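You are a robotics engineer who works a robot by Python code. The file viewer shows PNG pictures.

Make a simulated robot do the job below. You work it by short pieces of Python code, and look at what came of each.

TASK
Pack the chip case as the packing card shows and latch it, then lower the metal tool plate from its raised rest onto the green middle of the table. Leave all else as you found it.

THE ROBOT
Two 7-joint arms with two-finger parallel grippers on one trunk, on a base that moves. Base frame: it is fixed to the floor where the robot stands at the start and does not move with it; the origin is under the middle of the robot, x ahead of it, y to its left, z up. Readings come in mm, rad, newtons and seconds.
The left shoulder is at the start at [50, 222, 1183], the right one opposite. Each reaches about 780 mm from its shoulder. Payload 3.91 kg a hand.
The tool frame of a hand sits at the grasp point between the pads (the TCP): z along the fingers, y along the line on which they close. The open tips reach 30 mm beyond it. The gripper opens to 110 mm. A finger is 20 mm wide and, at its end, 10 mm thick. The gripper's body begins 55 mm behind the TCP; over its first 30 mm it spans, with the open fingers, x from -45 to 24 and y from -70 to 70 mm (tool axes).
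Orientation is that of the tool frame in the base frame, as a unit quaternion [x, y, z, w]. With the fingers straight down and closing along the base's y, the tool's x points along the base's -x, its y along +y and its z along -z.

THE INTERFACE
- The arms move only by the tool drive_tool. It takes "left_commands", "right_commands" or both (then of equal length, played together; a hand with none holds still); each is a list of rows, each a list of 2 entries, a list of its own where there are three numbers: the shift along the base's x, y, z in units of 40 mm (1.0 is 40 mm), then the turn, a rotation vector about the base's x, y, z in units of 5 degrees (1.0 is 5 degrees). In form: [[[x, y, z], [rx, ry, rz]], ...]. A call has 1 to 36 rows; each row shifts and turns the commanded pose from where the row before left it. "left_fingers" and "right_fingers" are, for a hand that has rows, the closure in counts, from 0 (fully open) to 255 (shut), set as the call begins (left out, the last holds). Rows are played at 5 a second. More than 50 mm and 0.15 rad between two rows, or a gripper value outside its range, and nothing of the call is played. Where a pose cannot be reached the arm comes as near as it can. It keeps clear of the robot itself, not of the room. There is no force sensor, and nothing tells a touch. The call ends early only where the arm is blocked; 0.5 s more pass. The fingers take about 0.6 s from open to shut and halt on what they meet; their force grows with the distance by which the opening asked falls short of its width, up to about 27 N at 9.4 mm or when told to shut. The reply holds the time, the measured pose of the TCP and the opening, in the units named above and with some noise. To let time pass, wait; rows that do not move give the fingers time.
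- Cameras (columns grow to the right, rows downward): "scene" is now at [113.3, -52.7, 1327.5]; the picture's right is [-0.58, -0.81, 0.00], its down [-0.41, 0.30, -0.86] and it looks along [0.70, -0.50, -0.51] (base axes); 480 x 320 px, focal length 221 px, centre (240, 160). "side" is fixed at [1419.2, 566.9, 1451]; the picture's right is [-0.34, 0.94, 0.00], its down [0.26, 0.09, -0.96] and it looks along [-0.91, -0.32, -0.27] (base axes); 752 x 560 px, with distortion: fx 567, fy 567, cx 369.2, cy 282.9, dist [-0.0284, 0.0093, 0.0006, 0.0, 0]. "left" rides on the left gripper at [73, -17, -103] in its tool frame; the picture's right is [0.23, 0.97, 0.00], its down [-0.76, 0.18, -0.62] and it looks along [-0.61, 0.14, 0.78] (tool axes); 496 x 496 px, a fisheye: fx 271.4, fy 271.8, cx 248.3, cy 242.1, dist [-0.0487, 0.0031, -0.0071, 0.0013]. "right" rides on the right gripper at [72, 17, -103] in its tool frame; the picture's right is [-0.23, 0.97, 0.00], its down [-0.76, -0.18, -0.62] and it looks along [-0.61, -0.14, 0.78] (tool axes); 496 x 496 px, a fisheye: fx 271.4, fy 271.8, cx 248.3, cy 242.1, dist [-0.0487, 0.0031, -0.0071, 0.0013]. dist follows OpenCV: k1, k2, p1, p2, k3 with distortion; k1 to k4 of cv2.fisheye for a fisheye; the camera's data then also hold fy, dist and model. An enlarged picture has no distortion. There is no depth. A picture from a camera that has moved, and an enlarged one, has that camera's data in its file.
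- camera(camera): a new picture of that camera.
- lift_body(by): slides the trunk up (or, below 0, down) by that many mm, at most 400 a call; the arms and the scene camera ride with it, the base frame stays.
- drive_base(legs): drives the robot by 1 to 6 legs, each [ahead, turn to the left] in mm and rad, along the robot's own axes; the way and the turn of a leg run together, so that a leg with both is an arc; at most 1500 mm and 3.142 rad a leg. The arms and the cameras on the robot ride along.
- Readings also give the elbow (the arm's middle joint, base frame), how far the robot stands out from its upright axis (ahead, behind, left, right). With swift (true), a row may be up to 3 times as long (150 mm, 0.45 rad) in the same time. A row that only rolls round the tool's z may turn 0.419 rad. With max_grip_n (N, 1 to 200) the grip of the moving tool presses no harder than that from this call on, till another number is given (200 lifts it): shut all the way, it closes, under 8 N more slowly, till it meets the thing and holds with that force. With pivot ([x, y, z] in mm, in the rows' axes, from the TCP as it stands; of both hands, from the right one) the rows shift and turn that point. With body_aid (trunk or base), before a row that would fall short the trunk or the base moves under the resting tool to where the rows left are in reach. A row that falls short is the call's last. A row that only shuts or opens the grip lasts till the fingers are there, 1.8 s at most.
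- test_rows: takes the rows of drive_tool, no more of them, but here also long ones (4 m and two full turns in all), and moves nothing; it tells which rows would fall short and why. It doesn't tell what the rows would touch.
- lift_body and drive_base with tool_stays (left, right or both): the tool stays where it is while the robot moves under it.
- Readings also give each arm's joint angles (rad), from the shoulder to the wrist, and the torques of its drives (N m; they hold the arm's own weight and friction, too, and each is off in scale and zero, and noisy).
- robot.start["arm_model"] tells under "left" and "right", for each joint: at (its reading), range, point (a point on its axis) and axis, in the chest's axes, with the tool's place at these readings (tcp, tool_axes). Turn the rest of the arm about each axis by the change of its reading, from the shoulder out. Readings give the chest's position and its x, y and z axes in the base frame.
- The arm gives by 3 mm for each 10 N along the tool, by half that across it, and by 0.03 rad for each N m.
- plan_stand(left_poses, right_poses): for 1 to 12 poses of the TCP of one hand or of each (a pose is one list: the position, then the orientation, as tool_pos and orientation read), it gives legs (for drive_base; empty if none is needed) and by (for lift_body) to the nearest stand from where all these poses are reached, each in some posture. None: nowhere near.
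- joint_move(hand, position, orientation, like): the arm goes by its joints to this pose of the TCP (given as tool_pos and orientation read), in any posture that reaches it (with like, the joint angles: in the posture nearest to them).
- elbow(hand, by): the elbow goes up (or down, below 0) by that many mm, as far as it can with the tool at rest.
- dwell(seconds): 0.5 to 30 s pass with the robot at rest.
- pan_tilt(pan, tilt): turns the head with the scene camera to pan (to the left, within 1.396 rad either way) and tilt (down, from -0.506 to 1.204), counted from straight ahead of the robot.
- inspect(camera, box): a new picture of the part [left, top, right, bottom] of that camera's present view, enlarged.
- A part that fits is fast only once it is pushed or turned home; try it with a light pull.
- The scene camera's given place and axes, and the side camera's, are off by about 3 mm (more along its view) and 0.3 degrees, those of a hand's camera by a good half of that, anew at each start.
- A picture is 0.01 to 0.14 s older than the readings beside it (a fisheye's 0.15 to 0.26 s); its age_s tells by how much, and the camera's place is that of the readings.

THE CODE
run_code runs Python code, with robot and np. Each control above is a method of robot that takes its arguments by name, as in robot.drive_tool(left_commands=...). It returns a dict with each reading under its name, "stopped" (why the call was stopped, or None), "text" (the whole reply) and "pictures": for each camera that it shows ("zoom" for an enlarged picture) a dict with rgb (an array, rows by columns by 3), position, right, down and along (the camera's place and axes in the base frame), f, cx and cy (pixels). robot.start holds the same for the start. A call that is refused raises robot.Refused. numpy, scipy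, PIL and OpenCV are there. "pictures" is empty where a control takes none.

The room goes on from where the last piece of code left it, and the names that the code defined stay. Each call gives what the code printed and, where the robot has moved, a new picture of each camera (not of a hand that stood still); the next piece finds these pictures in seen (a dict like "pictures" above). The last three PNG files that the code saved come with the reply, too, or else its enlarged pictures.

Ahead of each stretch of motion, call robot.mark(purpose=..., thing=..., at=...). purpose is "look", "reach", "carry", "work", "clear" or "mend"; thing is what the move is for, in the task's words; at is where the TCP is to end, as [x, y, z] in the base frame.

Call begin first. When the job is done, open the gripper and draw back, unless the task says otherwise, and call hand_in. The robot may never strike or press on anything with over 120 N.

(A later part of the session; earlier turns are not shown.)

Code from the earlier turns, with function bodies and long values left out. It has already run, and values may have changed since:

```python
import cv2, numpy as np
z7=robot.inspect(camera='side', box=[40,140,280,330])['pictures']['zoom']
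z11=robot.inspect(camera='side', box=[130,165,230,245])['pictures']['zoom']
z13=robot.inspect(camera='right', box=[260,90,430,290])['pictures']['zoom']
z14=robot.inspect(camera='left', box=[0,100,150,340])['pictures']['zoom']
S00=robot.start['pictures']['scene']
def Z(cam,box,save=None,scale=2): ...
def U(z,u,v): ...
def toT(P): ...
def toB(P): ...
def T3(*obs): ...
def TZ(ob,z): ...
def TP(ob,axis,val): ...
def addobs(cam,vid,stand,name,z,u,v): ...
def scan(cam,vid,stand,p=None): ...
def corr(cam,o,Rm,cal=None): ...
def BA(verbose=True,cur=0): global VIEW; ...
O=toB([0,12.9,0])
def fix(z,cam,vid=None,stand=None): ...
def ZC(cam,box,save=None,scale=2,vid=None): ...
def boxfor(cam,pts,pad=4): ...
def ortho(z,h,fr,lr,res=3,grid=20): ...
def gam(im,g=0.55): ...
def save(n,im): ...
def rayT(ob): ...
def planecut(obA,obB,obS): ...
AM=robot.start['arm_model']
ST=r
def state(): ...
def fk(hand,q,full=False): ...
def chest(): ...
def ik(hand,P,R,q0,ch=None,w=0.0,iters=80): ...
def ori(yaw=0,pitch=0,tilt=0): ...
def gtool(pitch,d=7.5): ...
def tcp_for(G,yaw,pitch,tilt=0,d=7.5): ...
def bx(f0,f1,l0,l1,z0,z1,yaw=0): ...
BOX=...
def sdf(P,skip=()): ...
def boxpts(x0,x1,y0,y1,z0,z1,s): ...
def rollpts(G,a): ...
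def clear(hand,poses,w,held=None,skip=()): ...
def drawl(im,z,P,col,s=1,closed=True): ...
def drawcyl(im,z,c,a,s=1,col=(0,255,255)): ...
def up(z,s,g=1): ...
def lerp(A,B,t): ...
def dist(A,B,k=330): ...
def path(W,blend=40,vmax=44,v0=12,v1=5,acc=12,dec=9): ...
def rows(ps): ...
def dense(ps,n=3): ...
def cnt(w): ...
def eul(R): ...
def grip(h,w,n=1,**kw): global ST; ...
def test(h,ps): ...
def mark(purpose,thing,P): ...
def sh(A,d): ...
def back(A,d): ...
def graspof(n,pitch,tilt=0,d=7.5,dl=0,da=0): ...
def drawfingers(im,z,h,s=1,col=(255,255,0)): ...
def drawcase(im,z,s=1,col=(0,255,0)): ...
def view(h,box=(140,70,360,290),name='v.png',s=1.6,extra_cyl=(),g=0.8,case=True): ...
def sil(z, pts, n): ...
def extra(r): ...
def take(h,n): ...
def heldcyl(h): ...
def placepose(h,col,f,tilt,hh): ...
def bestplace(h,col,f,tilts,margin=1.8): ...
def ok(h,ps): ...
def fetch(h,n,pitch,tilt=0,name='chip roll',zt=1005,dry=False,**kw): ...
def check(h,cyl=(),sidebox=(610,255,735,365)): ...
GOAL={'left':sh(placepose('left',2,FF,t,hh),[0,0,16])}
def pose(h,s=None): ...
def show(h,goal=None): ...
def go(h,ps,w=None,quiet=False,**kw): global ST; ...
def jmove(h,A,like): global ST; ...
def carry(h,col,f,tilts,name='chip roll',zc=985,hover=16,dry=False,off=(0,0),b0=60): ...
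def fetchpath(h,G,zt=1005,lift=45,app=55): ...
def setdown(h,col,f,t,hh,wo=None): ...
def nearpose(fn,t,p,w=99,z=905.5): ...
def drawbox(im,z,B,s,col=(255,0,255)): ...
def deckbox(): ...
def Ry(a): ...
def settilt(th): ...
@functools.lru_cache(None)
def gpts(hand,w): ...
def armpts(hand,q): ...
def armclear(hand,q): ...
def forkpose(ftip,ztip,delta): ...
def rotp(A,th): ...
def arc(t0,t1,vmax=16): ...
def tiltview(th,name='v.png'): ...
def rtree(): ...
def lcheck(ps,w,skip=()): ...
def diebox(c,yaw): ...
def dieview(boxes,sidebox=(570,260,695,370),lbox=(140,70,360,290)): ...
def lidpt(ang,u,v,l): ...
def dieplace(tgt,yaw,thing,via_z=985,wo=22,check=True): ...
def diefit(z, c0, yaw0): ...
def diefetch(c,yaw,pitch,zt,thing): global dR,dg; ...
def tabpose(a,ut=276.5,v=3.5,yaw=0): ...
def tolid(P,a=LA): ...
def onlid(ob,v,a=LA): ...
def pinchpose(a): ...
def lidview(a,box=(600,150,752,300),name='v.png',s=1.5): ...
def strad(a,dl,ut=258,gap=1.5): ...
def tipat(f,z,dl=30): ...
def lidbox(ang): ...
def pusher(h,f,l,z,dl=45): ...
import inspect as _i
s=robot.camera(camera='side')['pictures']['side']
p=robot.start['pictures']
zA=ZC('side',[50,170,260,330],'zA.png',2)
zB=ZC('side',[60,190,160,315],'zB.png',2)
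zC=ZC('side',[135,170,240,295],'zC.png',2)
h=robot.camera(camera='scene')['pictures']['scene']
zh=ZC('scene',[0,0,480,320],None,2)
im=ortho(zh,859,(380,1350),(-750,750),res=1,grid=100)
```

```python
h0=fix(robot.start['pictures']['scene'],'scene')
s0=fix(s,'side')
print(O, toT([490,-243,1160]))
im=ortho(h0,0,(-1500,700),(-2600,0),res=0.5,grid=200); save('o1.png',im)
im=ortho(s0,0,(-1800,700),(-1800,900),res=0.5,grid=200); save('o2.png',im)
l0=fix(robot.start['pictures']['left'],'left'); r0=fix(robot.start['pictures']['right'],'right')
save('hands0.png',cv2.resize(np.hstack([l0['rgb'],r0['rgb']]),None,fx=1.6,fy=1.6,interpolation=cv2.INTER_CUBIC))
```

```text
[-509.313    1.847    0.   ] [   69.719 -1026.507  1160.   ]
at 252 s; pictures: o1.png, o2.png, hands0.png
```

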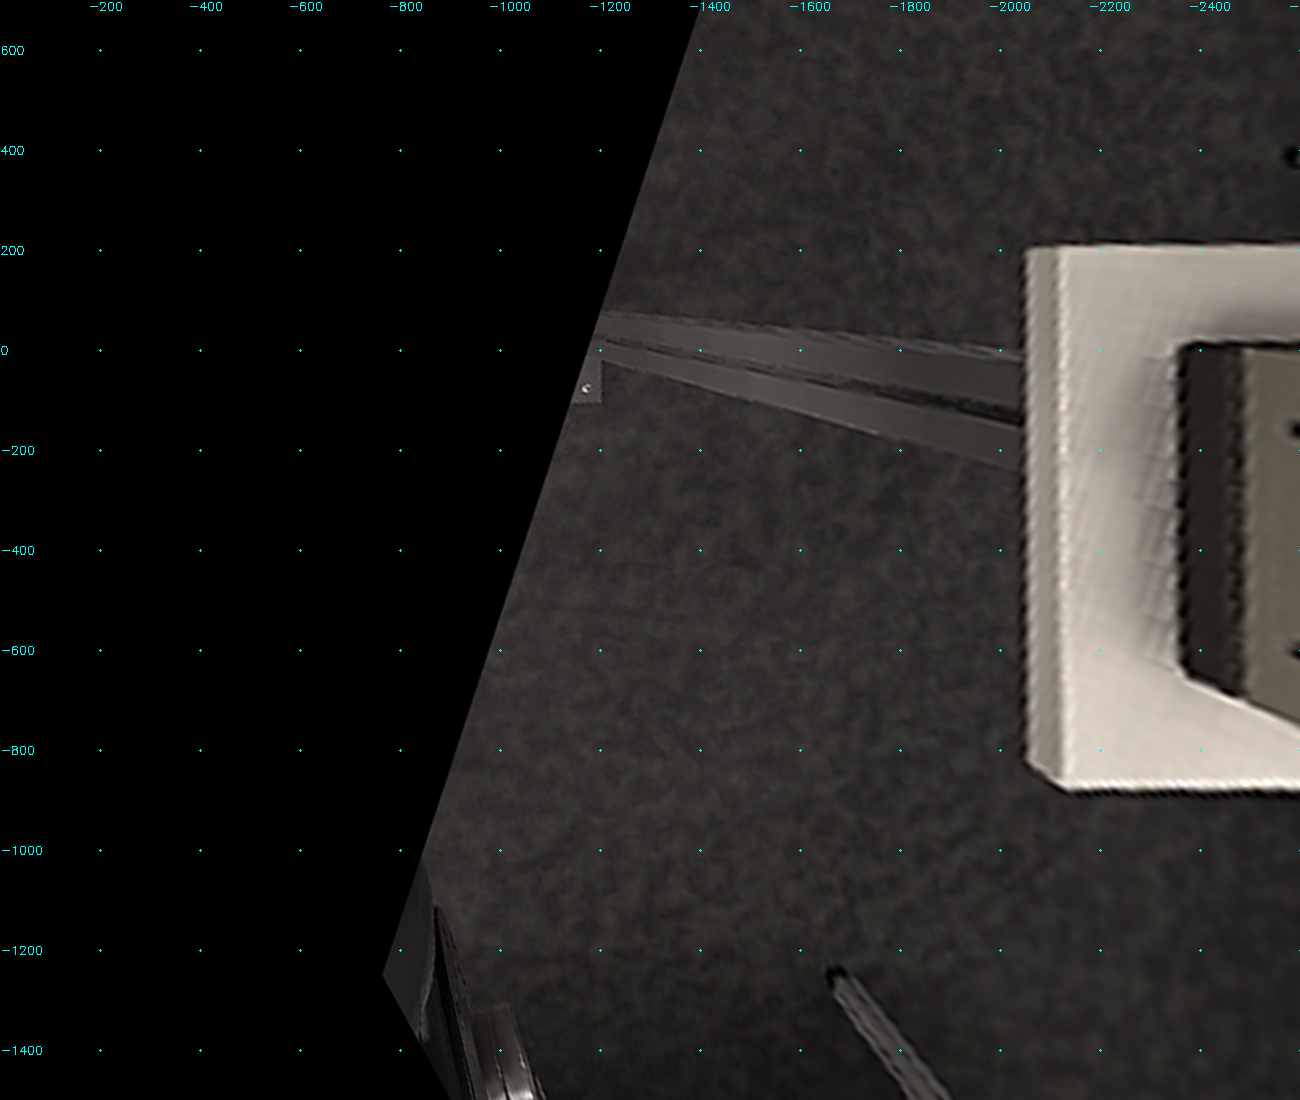

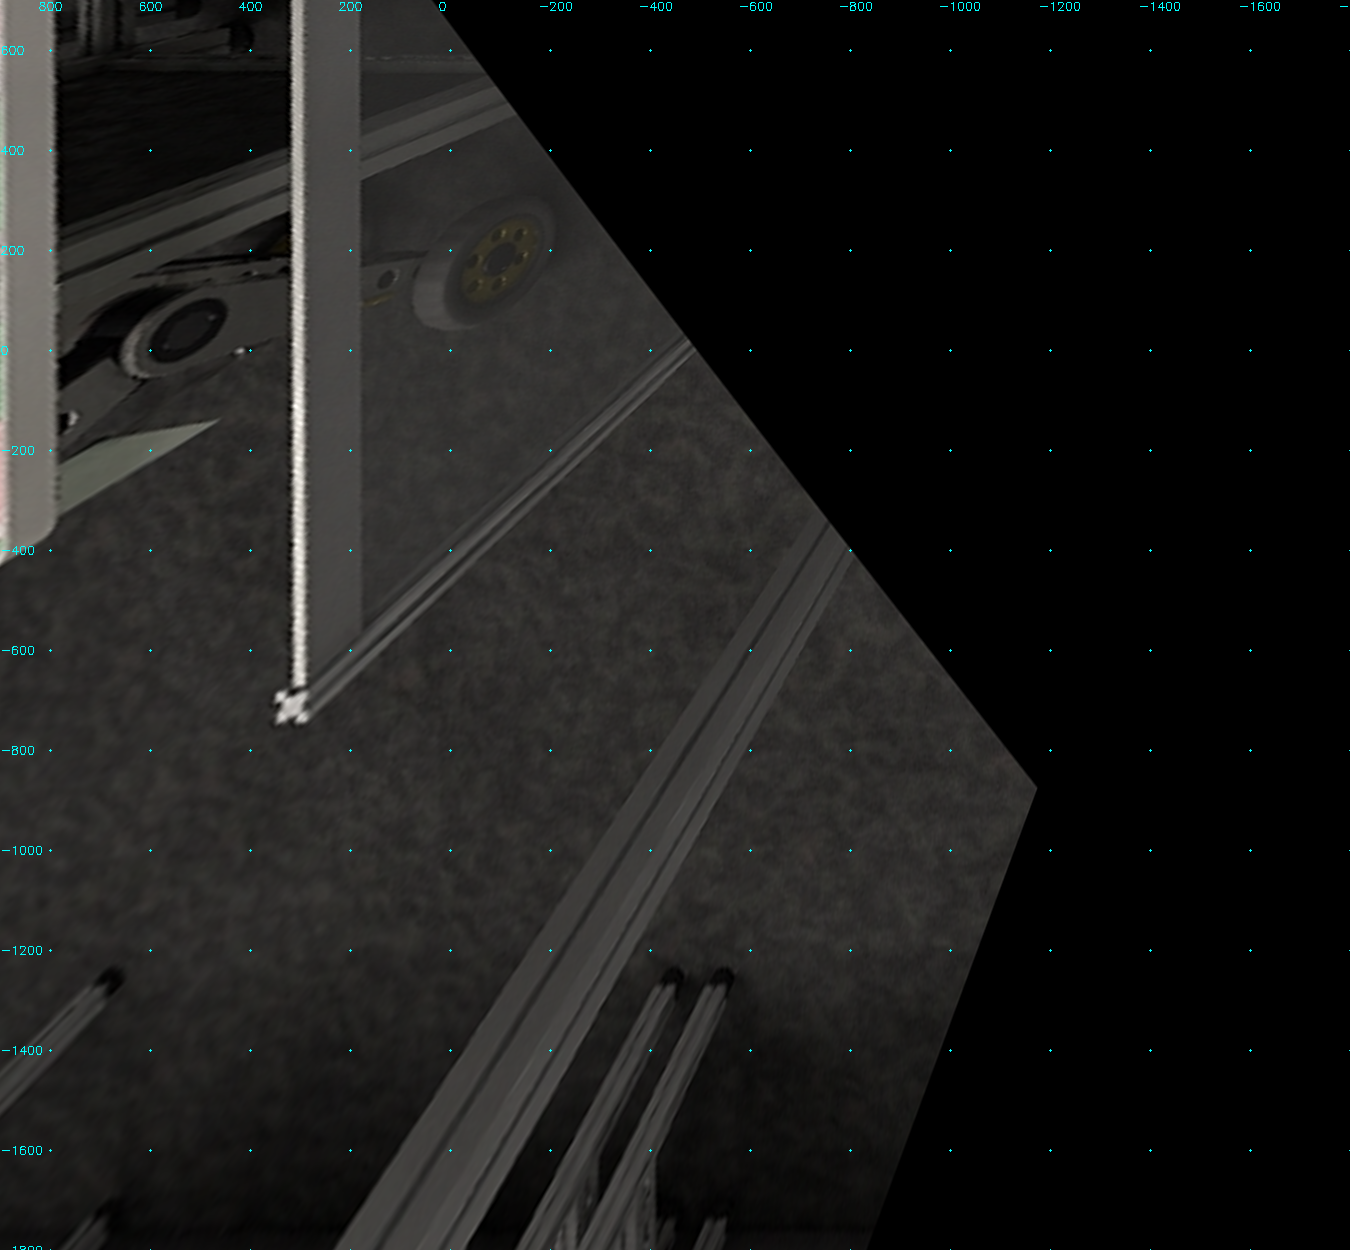

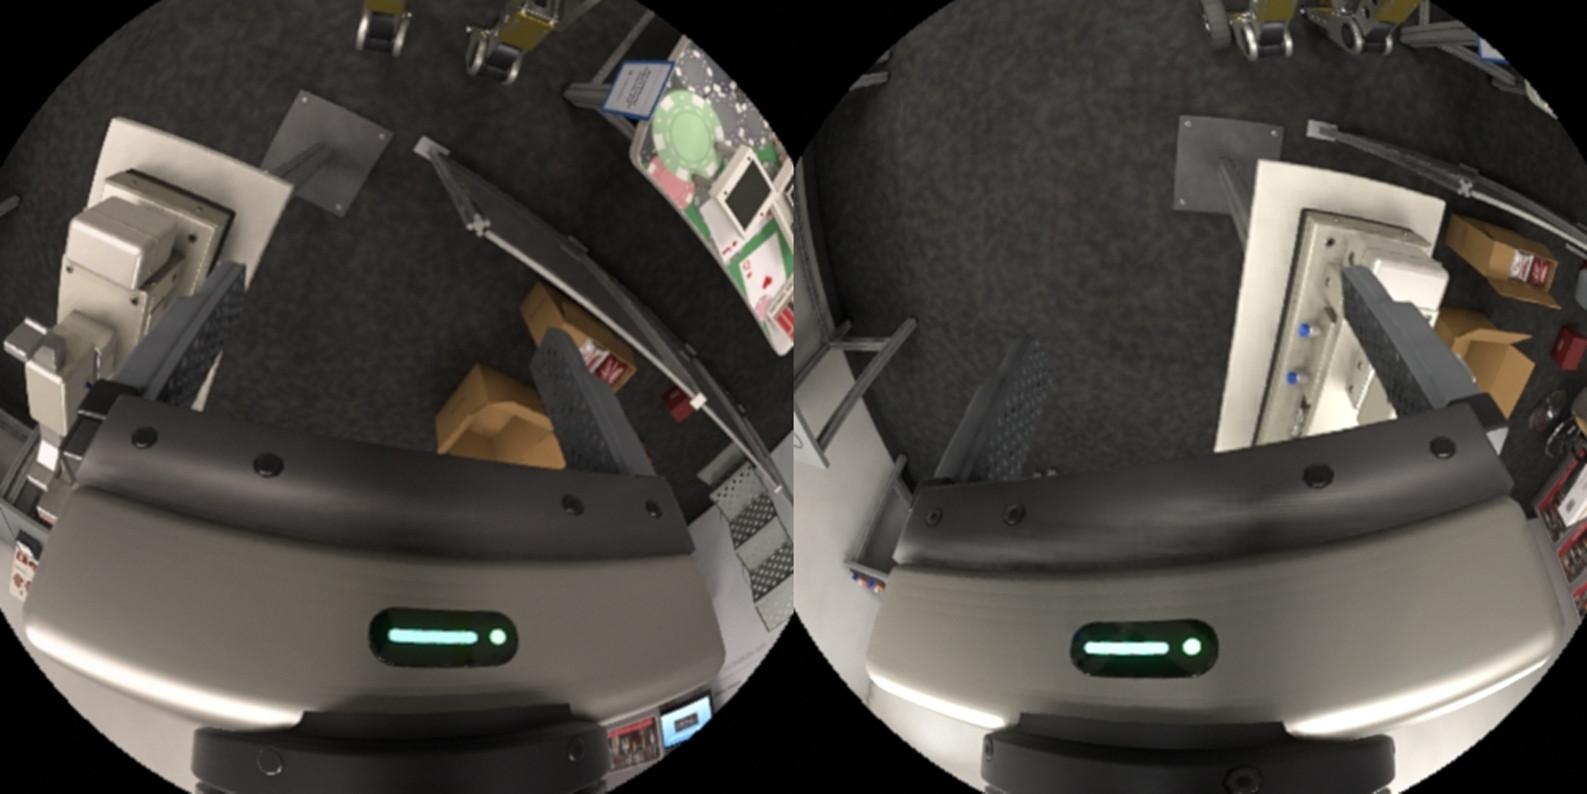

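```python
for n in ['z7','z11','z13','z14']:
    z=globals()[n]; print(n,np.round(z['position']),np.round(z['along'],2),z['f'],z['rgb'].shape)
    
def up2(z,s=2): return cv2.resize(z['rgb'],None,fx=s,fy=s,interpolation=cv2.INTER_CUBIC)
save('a.png',up2(z7)); save('b.png',up2(z11)); save('c.png',np.hstack([up2(z13,1.5),up2(z14,1.5)]) if z13['rgb'].shape==z14['rgb'].shape else up2(z13))
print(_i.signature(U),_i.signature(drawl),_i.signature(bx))
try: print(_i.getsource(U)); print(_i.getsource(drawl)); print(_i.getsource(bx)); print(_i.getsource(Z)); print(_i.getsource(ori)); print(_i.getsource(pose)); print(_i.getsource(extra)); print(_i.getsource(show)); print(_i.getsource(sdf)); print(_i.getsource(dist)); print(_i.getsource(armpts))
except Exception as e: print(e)
```

```text
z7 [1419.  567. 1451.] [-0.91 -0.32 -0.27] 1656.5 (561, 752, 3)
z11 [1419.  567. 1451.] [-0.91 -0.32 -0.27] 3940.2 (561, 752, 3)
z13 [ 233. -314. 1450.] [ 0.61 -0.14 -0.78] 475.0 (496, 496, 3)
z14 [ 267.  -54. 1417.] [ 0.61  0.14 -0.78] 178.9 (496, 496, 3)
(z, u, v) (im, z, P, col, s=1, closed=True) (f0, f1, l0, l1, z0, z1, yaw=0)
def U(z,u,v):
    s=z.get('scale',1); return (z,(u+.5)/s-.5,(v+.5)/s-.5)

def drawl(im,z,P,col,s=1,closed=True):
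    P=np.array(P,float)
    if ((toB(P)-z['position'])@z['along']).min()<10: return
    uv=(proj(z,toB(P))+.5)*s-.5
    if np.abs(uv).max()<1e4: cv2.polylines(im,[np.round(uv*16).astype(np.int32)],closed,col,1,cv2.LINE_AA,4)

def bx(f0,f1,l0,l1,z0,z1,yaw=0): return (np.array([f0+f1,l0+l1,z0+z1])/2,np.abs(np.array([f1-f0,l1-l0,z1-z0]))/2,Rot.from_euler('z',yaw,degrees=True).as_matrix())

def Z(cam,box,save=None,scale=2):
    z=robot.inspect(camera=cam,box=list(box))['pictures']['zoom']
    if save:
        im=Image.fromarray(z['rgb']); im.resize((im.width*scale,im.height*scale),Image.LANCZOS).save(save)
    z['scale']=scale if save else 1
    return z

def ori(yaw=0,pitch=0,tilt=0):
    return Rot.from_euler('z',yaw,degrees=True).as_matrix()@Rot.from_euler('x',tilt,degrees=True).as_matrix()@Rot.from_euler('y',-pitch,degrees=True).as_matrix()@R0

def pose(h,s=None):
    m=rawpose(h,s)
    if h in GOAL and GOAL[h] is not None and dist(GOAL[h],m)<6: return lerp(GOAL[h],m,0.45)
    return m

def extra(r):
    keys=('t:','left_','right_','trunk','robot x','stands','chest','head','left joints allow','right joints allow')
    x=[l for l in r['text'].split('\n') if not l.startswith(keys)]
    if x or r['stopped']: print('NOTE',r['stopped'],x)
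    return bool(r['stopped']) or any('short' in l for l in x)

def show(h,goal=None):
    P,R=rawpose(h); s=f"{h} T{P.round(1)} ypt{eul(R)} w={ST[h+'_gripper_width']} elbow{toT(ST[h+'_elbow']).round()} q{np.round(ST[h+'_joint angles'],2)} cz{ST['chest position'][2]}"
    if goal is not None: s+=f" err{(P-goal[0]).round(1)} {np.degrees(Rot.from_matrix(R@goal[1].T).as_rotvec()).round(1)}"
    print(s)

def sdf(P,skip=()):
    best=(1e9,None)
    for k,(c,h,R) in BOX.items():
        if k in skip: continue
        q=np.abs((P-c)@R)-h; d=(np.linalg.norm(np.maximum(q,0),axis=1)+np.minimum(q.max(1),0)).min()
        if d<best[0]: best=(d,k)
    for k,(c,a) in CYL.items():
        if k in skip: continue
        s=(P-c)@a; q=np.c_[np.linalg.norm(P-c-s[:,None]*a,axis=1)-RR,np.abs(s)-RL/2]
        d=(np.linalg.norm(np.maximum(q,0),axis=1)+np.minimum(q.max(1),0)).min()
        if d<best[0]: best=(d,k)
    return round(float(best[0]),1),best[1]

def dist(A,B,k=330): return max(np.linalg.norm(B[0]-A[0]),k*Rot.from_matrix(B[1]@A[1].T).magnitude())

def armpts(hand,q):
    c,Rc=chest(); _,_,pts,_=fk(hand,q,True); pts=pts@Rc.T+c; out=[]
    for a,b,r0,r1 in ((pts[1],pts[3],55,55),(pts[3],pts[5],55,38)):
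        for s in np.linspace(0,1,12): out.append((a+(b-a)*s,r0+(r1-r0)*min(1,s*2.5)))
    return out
at 252 s; pictures: a.png, b.png, c.png
```

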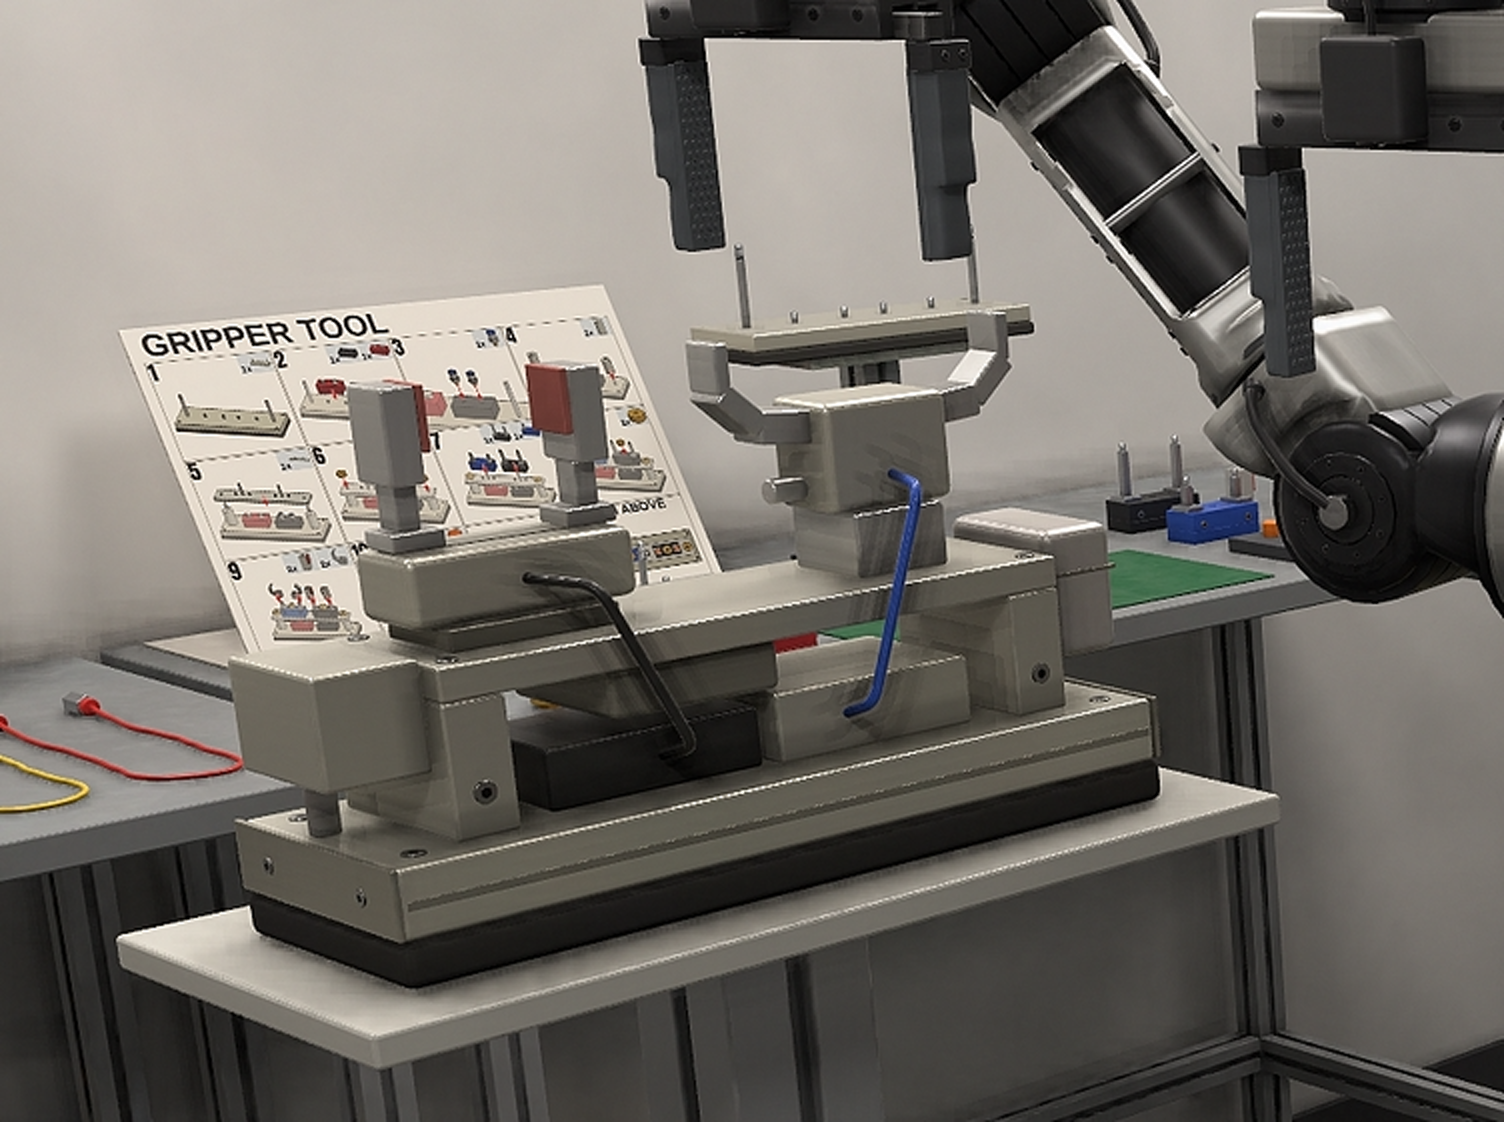

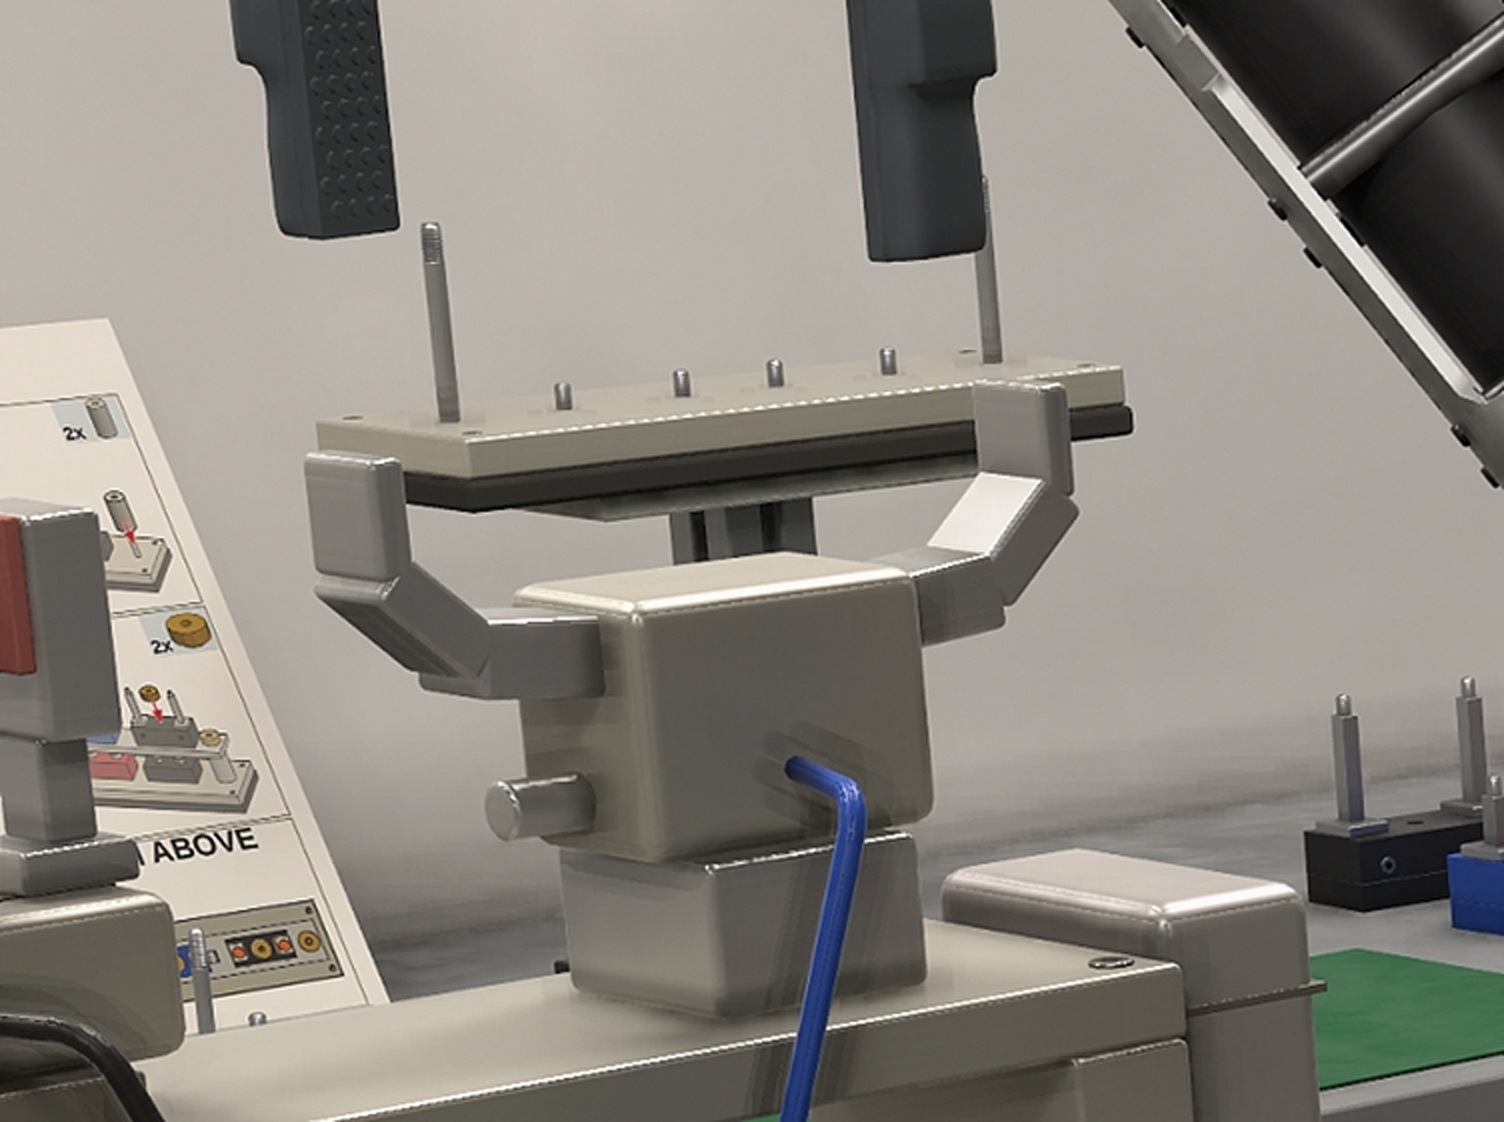

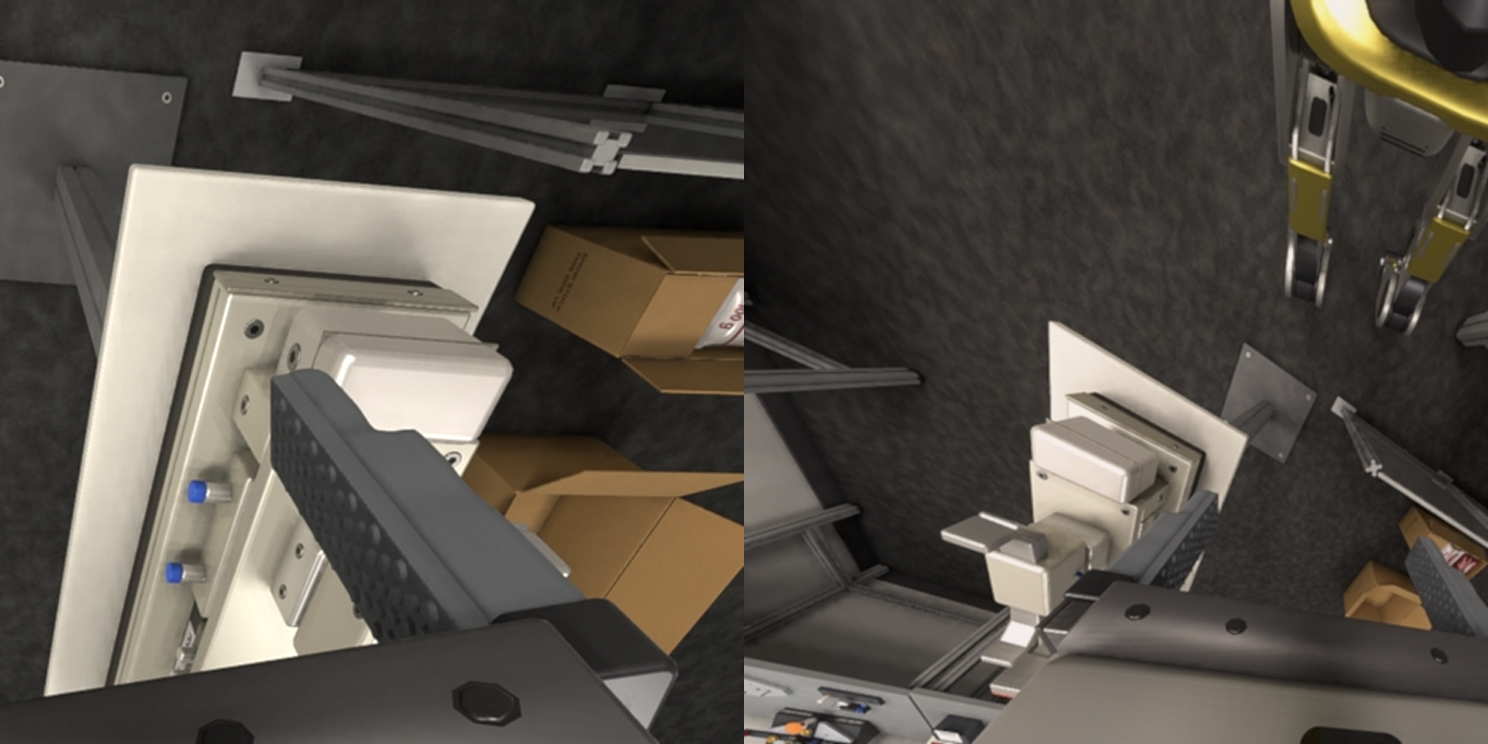

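```python
h0['scale']=3
r13=fix(z13,'right'); r13['scale']=1.5
print('ped +f+l',T3(U(zA,1413,733),U(h0,534,630),U(r13,533,203)))
print('ped -f+l',T3(U(h0,869,556),U(r13,131,165)))
print('base top +f+l',T3(U(zA,1264,618),U(h0,583,503)))
print('base top -f+l',T3(U(h0,781,468),U(r13,218,289)))
print('beam screw +f+l',T3(U(zC,915,573),U(h0,602,353),U(r13,453,459)))
print('post screw',T3(U(zC,938,752),U(h0,596,433)))
print('base screw +f+l',T3(U(zC,1029,792),U(h0,607,481)))
print('base screw -f+l',T3(U(h0,744,459),U(r13,254,328)))
print('box top +f+l',T3(U(zC,1030,520),U(h0,617,365),U(r13,510,365)))
print('box top -f+l',T3(U(h0,742,349),U(r13,333,337)))
for n,uv in dict(pedA=(33,903),pedB=(340,1022),pedC=(1413,733)).items(): print(n,TZ(U(zA,*uv),1119))
```

```text
ped +f+l (array([ 148.5, -845.9, 1118.9]), [0.4, 0.2, 0.5])
ped -f+l (array([ -20.2, -846.7, 1118.8]), [1.0, 1.0])
base top +f+l (array([ 117.9, -878.3, 1159.6]), [0.2, 0.2])
base top -f+l (array([  15.9, -881. , 1158.2]), [1.4, 1.4])
beam screw +f+l (array([  97.4, -916.1, 1217.7]), [0.5, 0.4, 0.2])
post screw (array([ 104. , -918.9, 1174.6]), [0.0, 0.0])
base screw +f+l (array([ 104.2, -893.4, 1160.1]), [0.5, 0.5])
base screw -f+l (array([  32.7, -893.2, 1160.6]), [0.3, 0.3])
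box top +f+l (array([  95.6, -879. , 1224.8]), [1.0, 1.1, 0.9])
box top -f+l (array([  38. , -876.4, 1224. ]), [3.6, 3.6])
pedA [  -19.  -1205.4  1119. ]
pedB [  150.5 -1205.2  1119. ]
pedC [ 148.6 -845.5 1119. ]
at 252 s; pictures: none, as the robot has not moved
```

```python
print('base top +f-l',TZ(U(zB,657,878),1160),TP(U(zB,657,878),0,118))
print('base top -f-l',TZ(U(zB,411,799),1160),TP(U(zB,411,799),1,-1178))
print('screw +f-l',TZ(U(zB,682,848),1160.3),'screw -f-l',TZ(U(zB,508,793),1160.3))
print('black bottom',TZ(U(zB,682,1052),1119),TZ(U(zC,1118,940),1119))
print('beam screw +f-l',TZ(U(zB,732,553),1217.7),'-f-l',TZ(U(zB,597,518),1217.7))
print('beam corner',TZ(U(zB,722,567),1217.3),TZ(U(zC,958,574),1217.3))
print('post screw',TP(U(zB,791,754),0,104))
for f in (93,95,97,99):
    print(f,'boxR top corner',TP(U(zB,528,584),0,f),'inner',TP(U(zB,684,553),0,f),'bottom',TP(U(zB,545,757),0,f),TP(U(zB,707,722),0,f))
for l in (-1176,-1180,-1184):
    print(l,'boxR',TP(U(zB,528,584),1,l),TP(U(zB,400,551),1,l))
print('boxL',TP(U(zC,1032,522),0,97),TP(U(zC,945,535),0,97),TP(U(zC,1050,708),0,97),TP(U(zC,1052,588),0,99))
print('jaw L outer',TP(U(zC,884,203),0,75),TP(U(zC,893,283),0,75),'jaw inner',TP(U(zC,457,252),0,75))
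print('jaw R outer',TP(U(zB,628,142),0,78),TP(U(zB,680,137),0,78),'unit R corner',TP(U(zB,675,405),0,90))
```

```text
base top +f-l [  121.4 -1177.8  1160. ] [  118.  -1176.2  1159. ]
base top -f-l [   18.8 -1178.7  1160. ] [   17.1 -1178.   1159.6]
screw +f-l [  104.8 -1163.6  1160.3] screw -f-l [   31.9 -1164.   1160.3]
black bottom [  111.6 -1172.8  1119. ] [ 113.1 -875.8 1119. ]
beam screw +f-l [   93.2 -1138.8  1217.7] -f-l [   35.7 -1138.3  1217.7]
beam corner [  102.7 -1146.2  1217.3] [ 103.3 -908.4 1217.3]
post screw [  104.  -1137.3  1175. ]
93 boxR top corner [   93.  -1182.1  1218.9] inner [   93.  -1148.9  1219.5] bottom [   93.  -1183.6  1182.4] [   93.  -1148.9  1182.7]
95 boxR top corner [   95.  -1183.   1219.3] inner [   95.  -1149.9  1219.9] bottom [   95.  -1184.6  1183. ] [   95.  -1149.9  1183.3]
97 boxR top corner [   97.  -1183.9  1219.8] inner [   97.  -1150.9  1220.4] bottom [   97.  -1185.5  1183.5] [   97.  -1150.9  1183.8]
99 boxR top corner [   99.  -1184.9  1220.2] inner [   99.  -1151.9  1220.8] bottom [   99.  -1186.4  1184. ] [   99.  -1151.9  1184.3]
-1176 boxR [   80.1 -1176.   1216. ] [   24.9 -1176.   1215.6]
-1180 boxR [   88.6 -1180.   1217.9] [   33.9 -1180.   1217.5]
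-1184 boxR [   97.1 -1184.   1219.8] [   42.8 -1184.   1219.4]
boxL [  97.  -880.3 1225.4] [  97.  -906.6 1226. ] [  97.  -879.1 1177.8] [  99.  -877.3 1208.5]
jaw L outer [  75.  -900.4 1305. ] [  75.  -899.7 1285.4] jaw inner [   75.  -1016.9  1304.9]
jaw R outer [   78.  -1141.6  1303.9] [   78.  -1130.4  1303.7] unit R corner [   90.  -1145.1  1250.2]
at 252 s; pictures: none, as the robot has not moved
```

```python
RIG=dict(ped=bx(-20,150,-1205.5,-845.5,1109,1119),rbase=bx(17,119,-1178,-878,1119,1160),beam=bx(32,104,-1147.5,-908.5,1206,1217.5),
 rpostL=bx(32,104,-930,-908.5,1160,1206),rpostR=bx(32,104,-1147.5,-1126,1160,1206),boxL=bx(38,98,-908.5,-878,1178,1225.5),boxR=bx(40.5,95.5,-1183.5,-1147.5,1183,1219.5),
 jawL=bx(60,76,-908,-899,1280,1305.5),jawL2=bx(60,76,-935,-908,1262,1290),unitL=bx(50,86,-988,-930,1217,1282),jawR=bx(57,79,-1142,-1130,1250,1304),unitR=bx(46,90,-1146,-1040,1217,1251),jawR2=bx(57,79,-1062,-1045,1250,1304),jawL3=bx(60,76,-1018,-988,1262,1305))
im=up2(zA)
for k,B in RIG.items(): drawbox(im,zA,B,2)
save('a.png',im)
im=up2(h0,3)
for k,B in RIG.items(): drawbox(im,h0,B,3)
save('b.png',cv2.resize(im[80:700,400:950],None,fx=2,fy=2))
def hold(h,t):
    s=1 if h=='left' else -1; t=np.radians(t)
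    z=np.array([0,-s*np.sin(t),-np.cos(t)]); x=np.array([0,s*np.cos(t),-np.sin(t)])
    return np.c_[x,np.cross(z,x),z]
print(hold('left',33),hold('right',33))
c,Rc=chest(); print(c)
for h in ('left','right'):
    s=1 if h=='left' else -1
    q=np.array(ST[h+'_joint angles']); print(h,np.round(AM[h]['range'],2).tolist())
    W=[pose(h),(c*[1,1,0]+[380,s*120,1080],hold(h,10)),(c*[1,1,0]+[290,s*190,1270],hold(h,33)),(c*[1,1,0]+[420,s*190,1270],hold(h,33)),(c*[1,1,0]+[420,s*153,1215],hold(h,33)),(c*[1,1,0]+[420,s*153,1080],hold(h,33)),(c*[1,1,0]+[420,s*153,955],hold(h,33))]
    for A,B in zip(W[:-1],W[1:]):
        for t in np.linspace(0,1,9)[1:]:
            P,R=lerp(A,B,t); q,e,el,m=ik(h,P,R,q)
        print((B[0]-c*[1,1,0]).round(),q.round(2),round(e,2),(el-c*[1,1,0]).round(),round(m,2))
```

```text
[[ 0.     1.     0.   ]
 [ 0.839  0.    -0.545]
 [-0.545  0.    -0.839]] [[ 0.    -1.     0.   ]
 [-0.839  0.     0.545]
 [-0.545 -0.    -0.839]]
[ 274.593  -11.905 1182.3  ]
left [[-1.15, 2.97], [-0.4, 2.57], [-2.57, 2.57], [0.03, 2.51], [-2.86, 2.86], [-2.01, 2.01], [-3.0, 3.0]]
[ 380.  120. 1080.] [ 1.96  0.76 -1.74  2.01  1.93 -1.39 -0.37] 0.0 [ 260.  416. 1266.] 0.51
[ 290.  190. 1270.] [ 2.23  1.17 -1.41  1.99  2.49 -1.62 -0.46] 0.0 [ 152.  489. 1268.] 0.38
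[ 420.  190. 1270.] [ 2.11  0.9  -1.5   1.52  2.34 -1.66 -0.73] 0.0 [ 220.  444. 1286.] 0.35
[ 420.  153. 1215.] [ 2.02  0.9  -1.53  1.69  2.28 -1.47 -0.68] 0.0 [ 227.  445. 1270.] 0.53
[ 420.  153. 1080.] [ 1.79  1.   -1.66  1.88  2.1  -1.19 -0.76] 0.0 [ 220.  464. 1220.] 0.63
[420. 153. 955.] [ 1.56  0.99 -1.79  1.87  1.94 -0.94 -0.87] 0.0 [ 227.  462. 1176.] 0.64
right [[-1.15, 2.97], [-0.4, 2.57], [-2.57, 2.57], [0.03, 2.51], [-2.86, 2.86], [-2.01, 2.01], [-3.0, 3.0]]
[ 380. -120. 1080.] [ 1.61  0.77 -1.32  2.02  1.77 -1.64 -0.29] 0.0 [ 279. -414. 1197.] 0.37
[ 290. -190. 1270.] [ 1.84  1.11 -0.93  2.    2.39 -1.74 -0.31] 0.0 [ 191. -481. 1233.] 0.27
[ 420. -190. 1270.] [ 1.81  0.85 -1.04  1.53  2.15 -1.82 -0.59] 0.0 [ 253. -434. 1240.] 0.19
[ 420. -153. 1215.] [ 1.69  0.86 -1.08  1.7   2.09 -1.66 -0.54] 0.0 [ 257. -435. 1217.] 0.35
[ 420. -153. 1080.] [ 1.41  0.99 -1.18  1.89  1.92 -1.39 -0.66] 0.0 [ 230. -460. 1161.] 0.62
[ 420. -153.  955.] [ 1.17  1.   -1.3   1.89  1.75 -1.15 -0.8 ] 0.0 [ 217. -462. 1118.] 0.63
at 252 s; pictures: a.png, b.png
```

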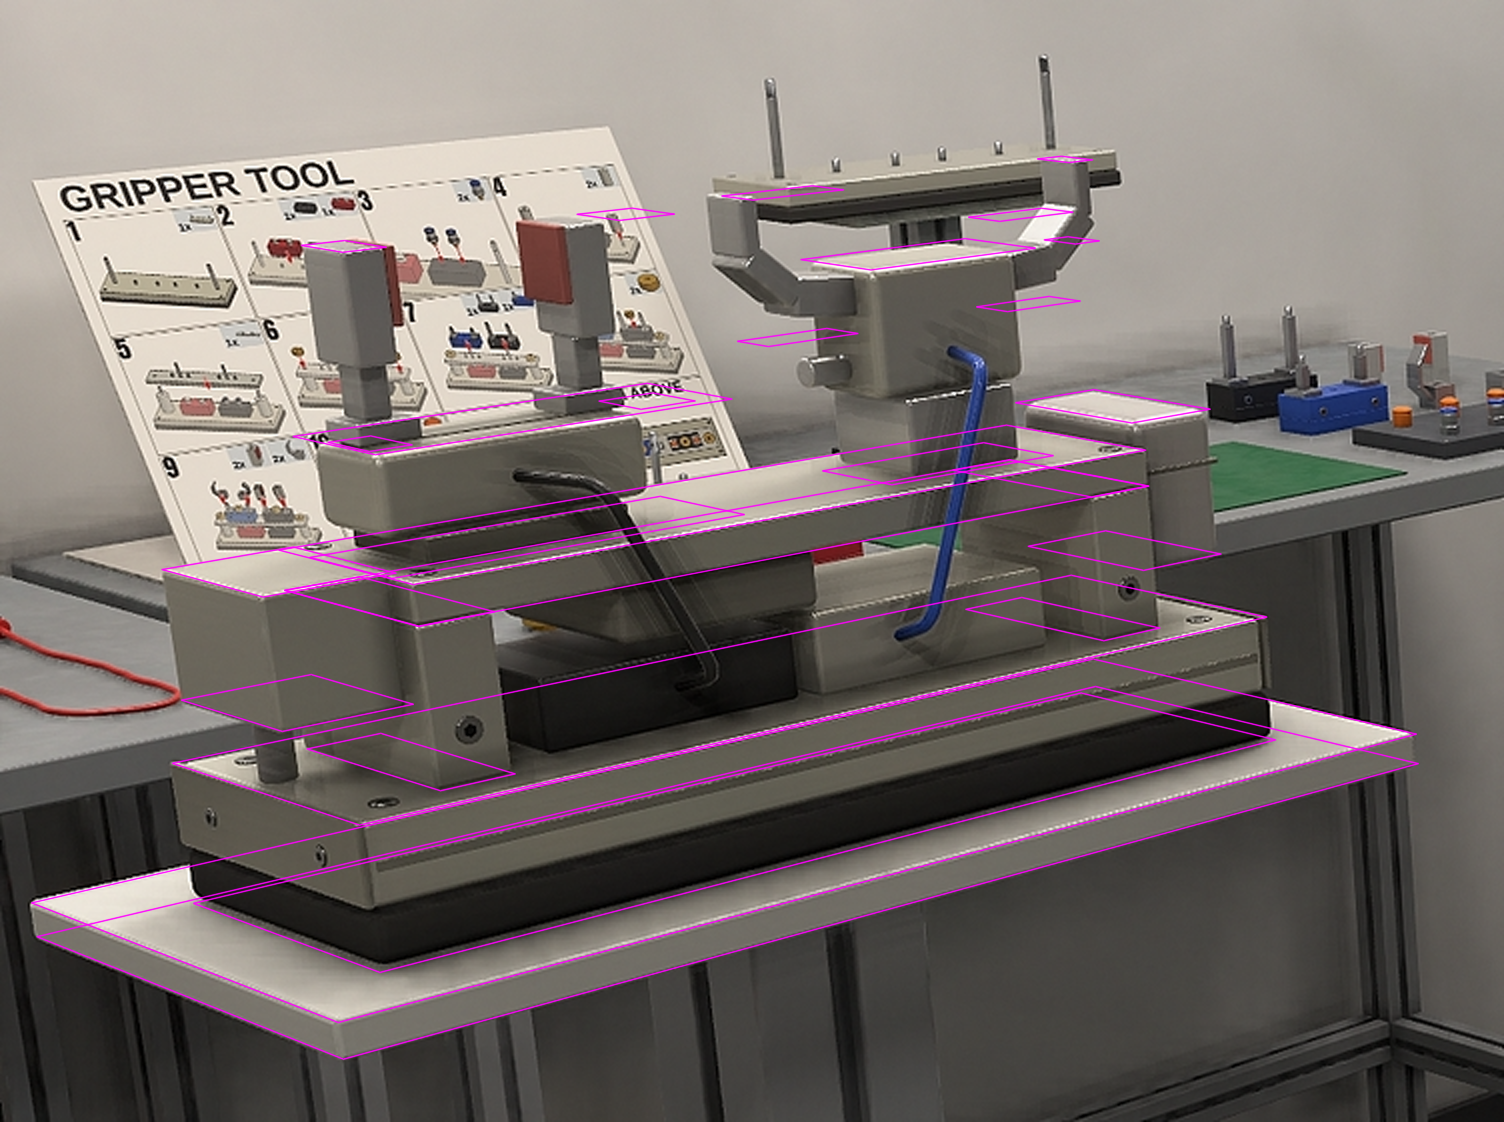

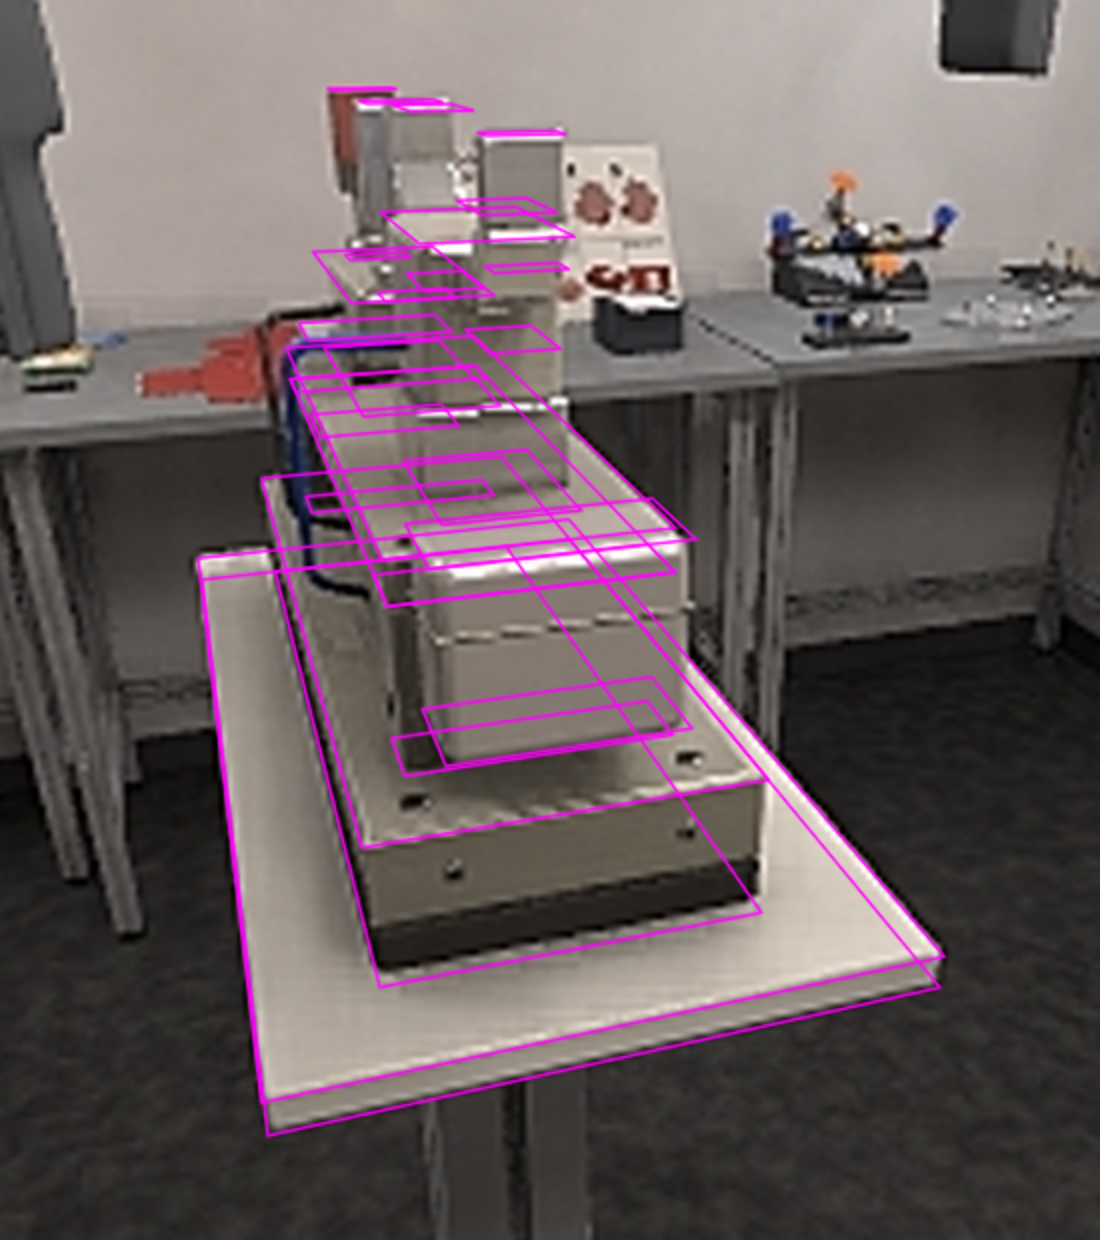

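```python
BOX.update(RIG)
def stretch(ps,n):
    m=len(ps)-1; out=[]
    for x in np.linspace(0,m,n+1):
        j=min(int(x),m-1); out.append(lerp(ps[j],ps[j+1],x-j))
    return out
def same(a,b):
    n=max(len(a),len(b))-1; return (a if len(a)-1==n else stretch(a,n)),(b if len(b)-1==n else stretch(b,n))
def ok2(a,b):
    t=robot.test_rows(left_commands=rows(a),right_commands=rows(b)); print('test:',t['text'][:600]); return t
def go2(a,b,wl=None,wr=None,**kw):
    global ST
    k=dict(left_commands=rows(a),right_commands=rows(b))
    if wl is not None: k['left_fingers']=cnt(wl)
    if wr is not None: k['right_fingers']=cnt(wr)
    ST=robot.drive_tool(**k,**kw); bad=extra(ST)
    GOAL['left']=None if bad else a[-1]; GOAL['right']=None if bad else b[-1]
    show('left',a[-1]); show('right',b[-1])
    if bad: raise RuntimeError('move fell short')
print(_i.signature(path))
c0=np.array([274.,-12,0])
A=GOAL['left']
WL=[A,sh(A,[-7,0,-11]),sh(A,[-42,8,-4]),(c0+[365,105,1075],lerp(A,(A[0],hold('left',15)),0.62)[1]),(c0+[280,190,1272],hold('left',33))]
B=pose('right')
WR=[B,(c0+[365,-135,1085],lerp(B,(B[0],hold('right',15)),0.6)[1]),(c0+[280,-190,1272],hold('right',33))]
pl=path(WL,blend=[6,22,70],vmax=42,v0=5,acc=6); pr=path(WR,blend=70,vmax=42)
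pl,pr=same(pl,pr); print(len(pl))
from scipy.spatial import cKDTree
ql=np.array(ST['left_joint angles']); qr=np.array(ST['right_joint angles'])
for a,b in zip(pl,pr):
    ql,el,_,ml=ik('left',*a,ql); qr,er,_,mr=ik('right',*b,qr)
    d=cKDTree(gpts('left',0)@a[1].T+a[0]).query(gpts('right',0)@b[1].T+b[0])[0].min()
    print(a[0].round(),b[0].round(),clear('left',[a],0)[0],clear('right',[b],0)[0],round(d),round(ml,2),round(mr,2))
ok2(pl,pr)
```

```text
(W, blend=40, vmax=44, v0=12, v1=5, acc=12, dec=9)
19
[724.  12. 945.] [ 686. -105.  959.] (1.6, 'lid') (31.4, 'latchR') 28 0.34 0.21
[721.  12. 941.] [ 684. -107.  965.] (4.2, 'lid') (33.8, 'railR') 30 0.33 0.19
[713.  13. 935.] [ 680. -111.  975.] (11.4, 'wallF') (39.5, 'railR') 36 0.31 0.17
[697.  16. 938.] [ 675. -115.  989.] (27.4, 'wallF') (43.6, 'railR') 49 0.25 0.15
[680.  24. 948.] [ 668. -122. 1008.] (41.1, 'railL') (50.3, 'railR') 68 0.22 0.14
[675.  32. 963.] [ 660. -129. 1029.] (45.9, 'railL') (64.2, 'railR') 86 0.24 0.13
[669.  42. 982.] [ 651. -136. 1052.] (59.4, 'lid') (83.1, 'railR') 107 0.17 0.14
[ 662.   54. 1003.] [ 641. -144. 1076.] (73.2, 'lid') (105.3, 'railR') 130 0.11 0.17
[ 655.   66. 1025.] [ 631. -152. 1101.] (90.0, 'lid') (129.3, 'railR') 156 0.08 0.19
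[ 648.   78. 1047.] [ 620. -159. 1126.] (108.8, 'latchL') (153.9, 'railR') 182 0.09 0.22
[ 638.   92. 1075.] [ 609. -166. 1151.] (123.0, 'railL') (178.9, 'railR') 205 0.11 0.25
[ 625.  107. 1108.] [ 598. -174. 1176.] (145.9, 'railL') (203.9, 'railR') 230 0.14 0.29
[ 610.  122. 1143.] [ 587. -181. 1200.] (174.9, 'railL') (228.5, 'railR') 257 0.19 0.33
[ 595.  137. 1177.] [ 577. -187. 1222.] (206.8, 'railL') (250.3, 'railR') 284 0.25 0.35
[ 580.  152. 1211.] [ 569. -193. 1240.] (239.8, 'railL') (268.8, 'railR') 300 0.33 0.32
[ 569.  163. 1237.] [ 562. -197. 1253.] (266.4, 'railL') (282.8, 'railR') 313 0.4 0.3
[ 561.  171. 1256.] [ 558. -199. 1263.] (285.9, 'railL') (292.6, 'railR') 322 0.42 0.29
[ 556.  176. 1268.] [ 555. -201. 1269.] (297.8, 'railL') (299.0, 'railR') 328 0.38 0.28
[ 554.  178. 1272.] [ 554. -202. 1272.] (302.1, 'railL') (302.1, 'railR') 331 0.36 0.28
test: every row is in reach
at 252 s; pictures: scene, side
```

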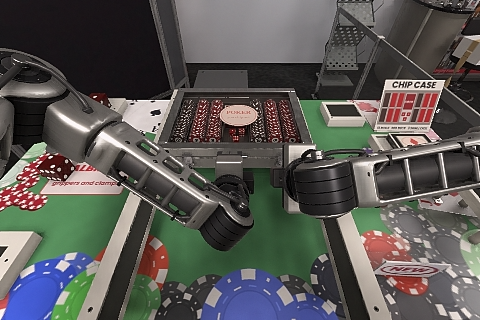

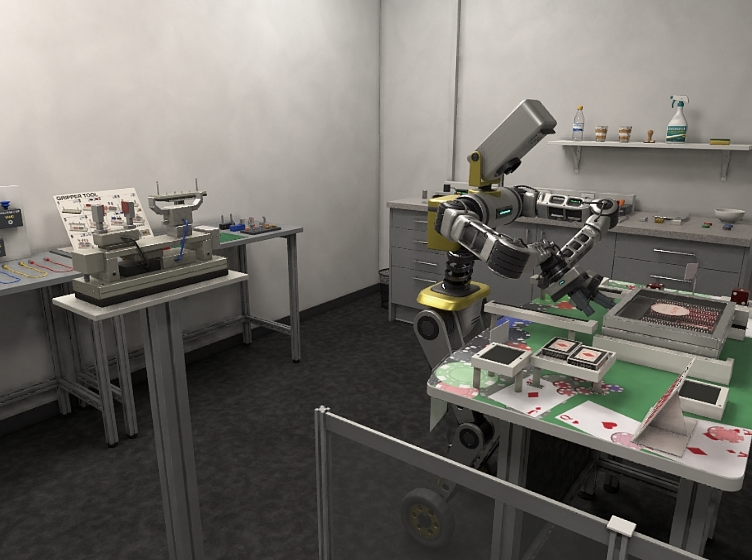

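```python
mark('clear','chip case',pl[-1][0])
go2(pl,pr)
print(ST['stands out'])
zc=ZC('scene',[150,90,330,210],'zc.png',3)
```

```text
left T[ 553.3  178.1 1273.6] ypt[-90.11  32.81  -0.05] w=0.1 elbow[ 426.  481. 1266.] q[ 2.18  1.18 -1.32  2.02  2.49 -1.64 -0.42] cz1184.6 err[-0.7  0.1  1.6] [ 0.2  0.  -0.1]
right T[ 554.1 -201.  1272.1] ypt[89.89 32.81 -0.05] w=0.2 elbow[ 456. -495. 1234.] q[ 1.85  1.13 -0.92  2.03  2.41 -1.73 -0.29] cz1184.6 err[0.1 1.  0.1] [-0.2 -0.  -0.1]
[337.0, 293.0, 556.0, 555.0]
at 256 s; pictures: scene, right, left, side, zc.png
```

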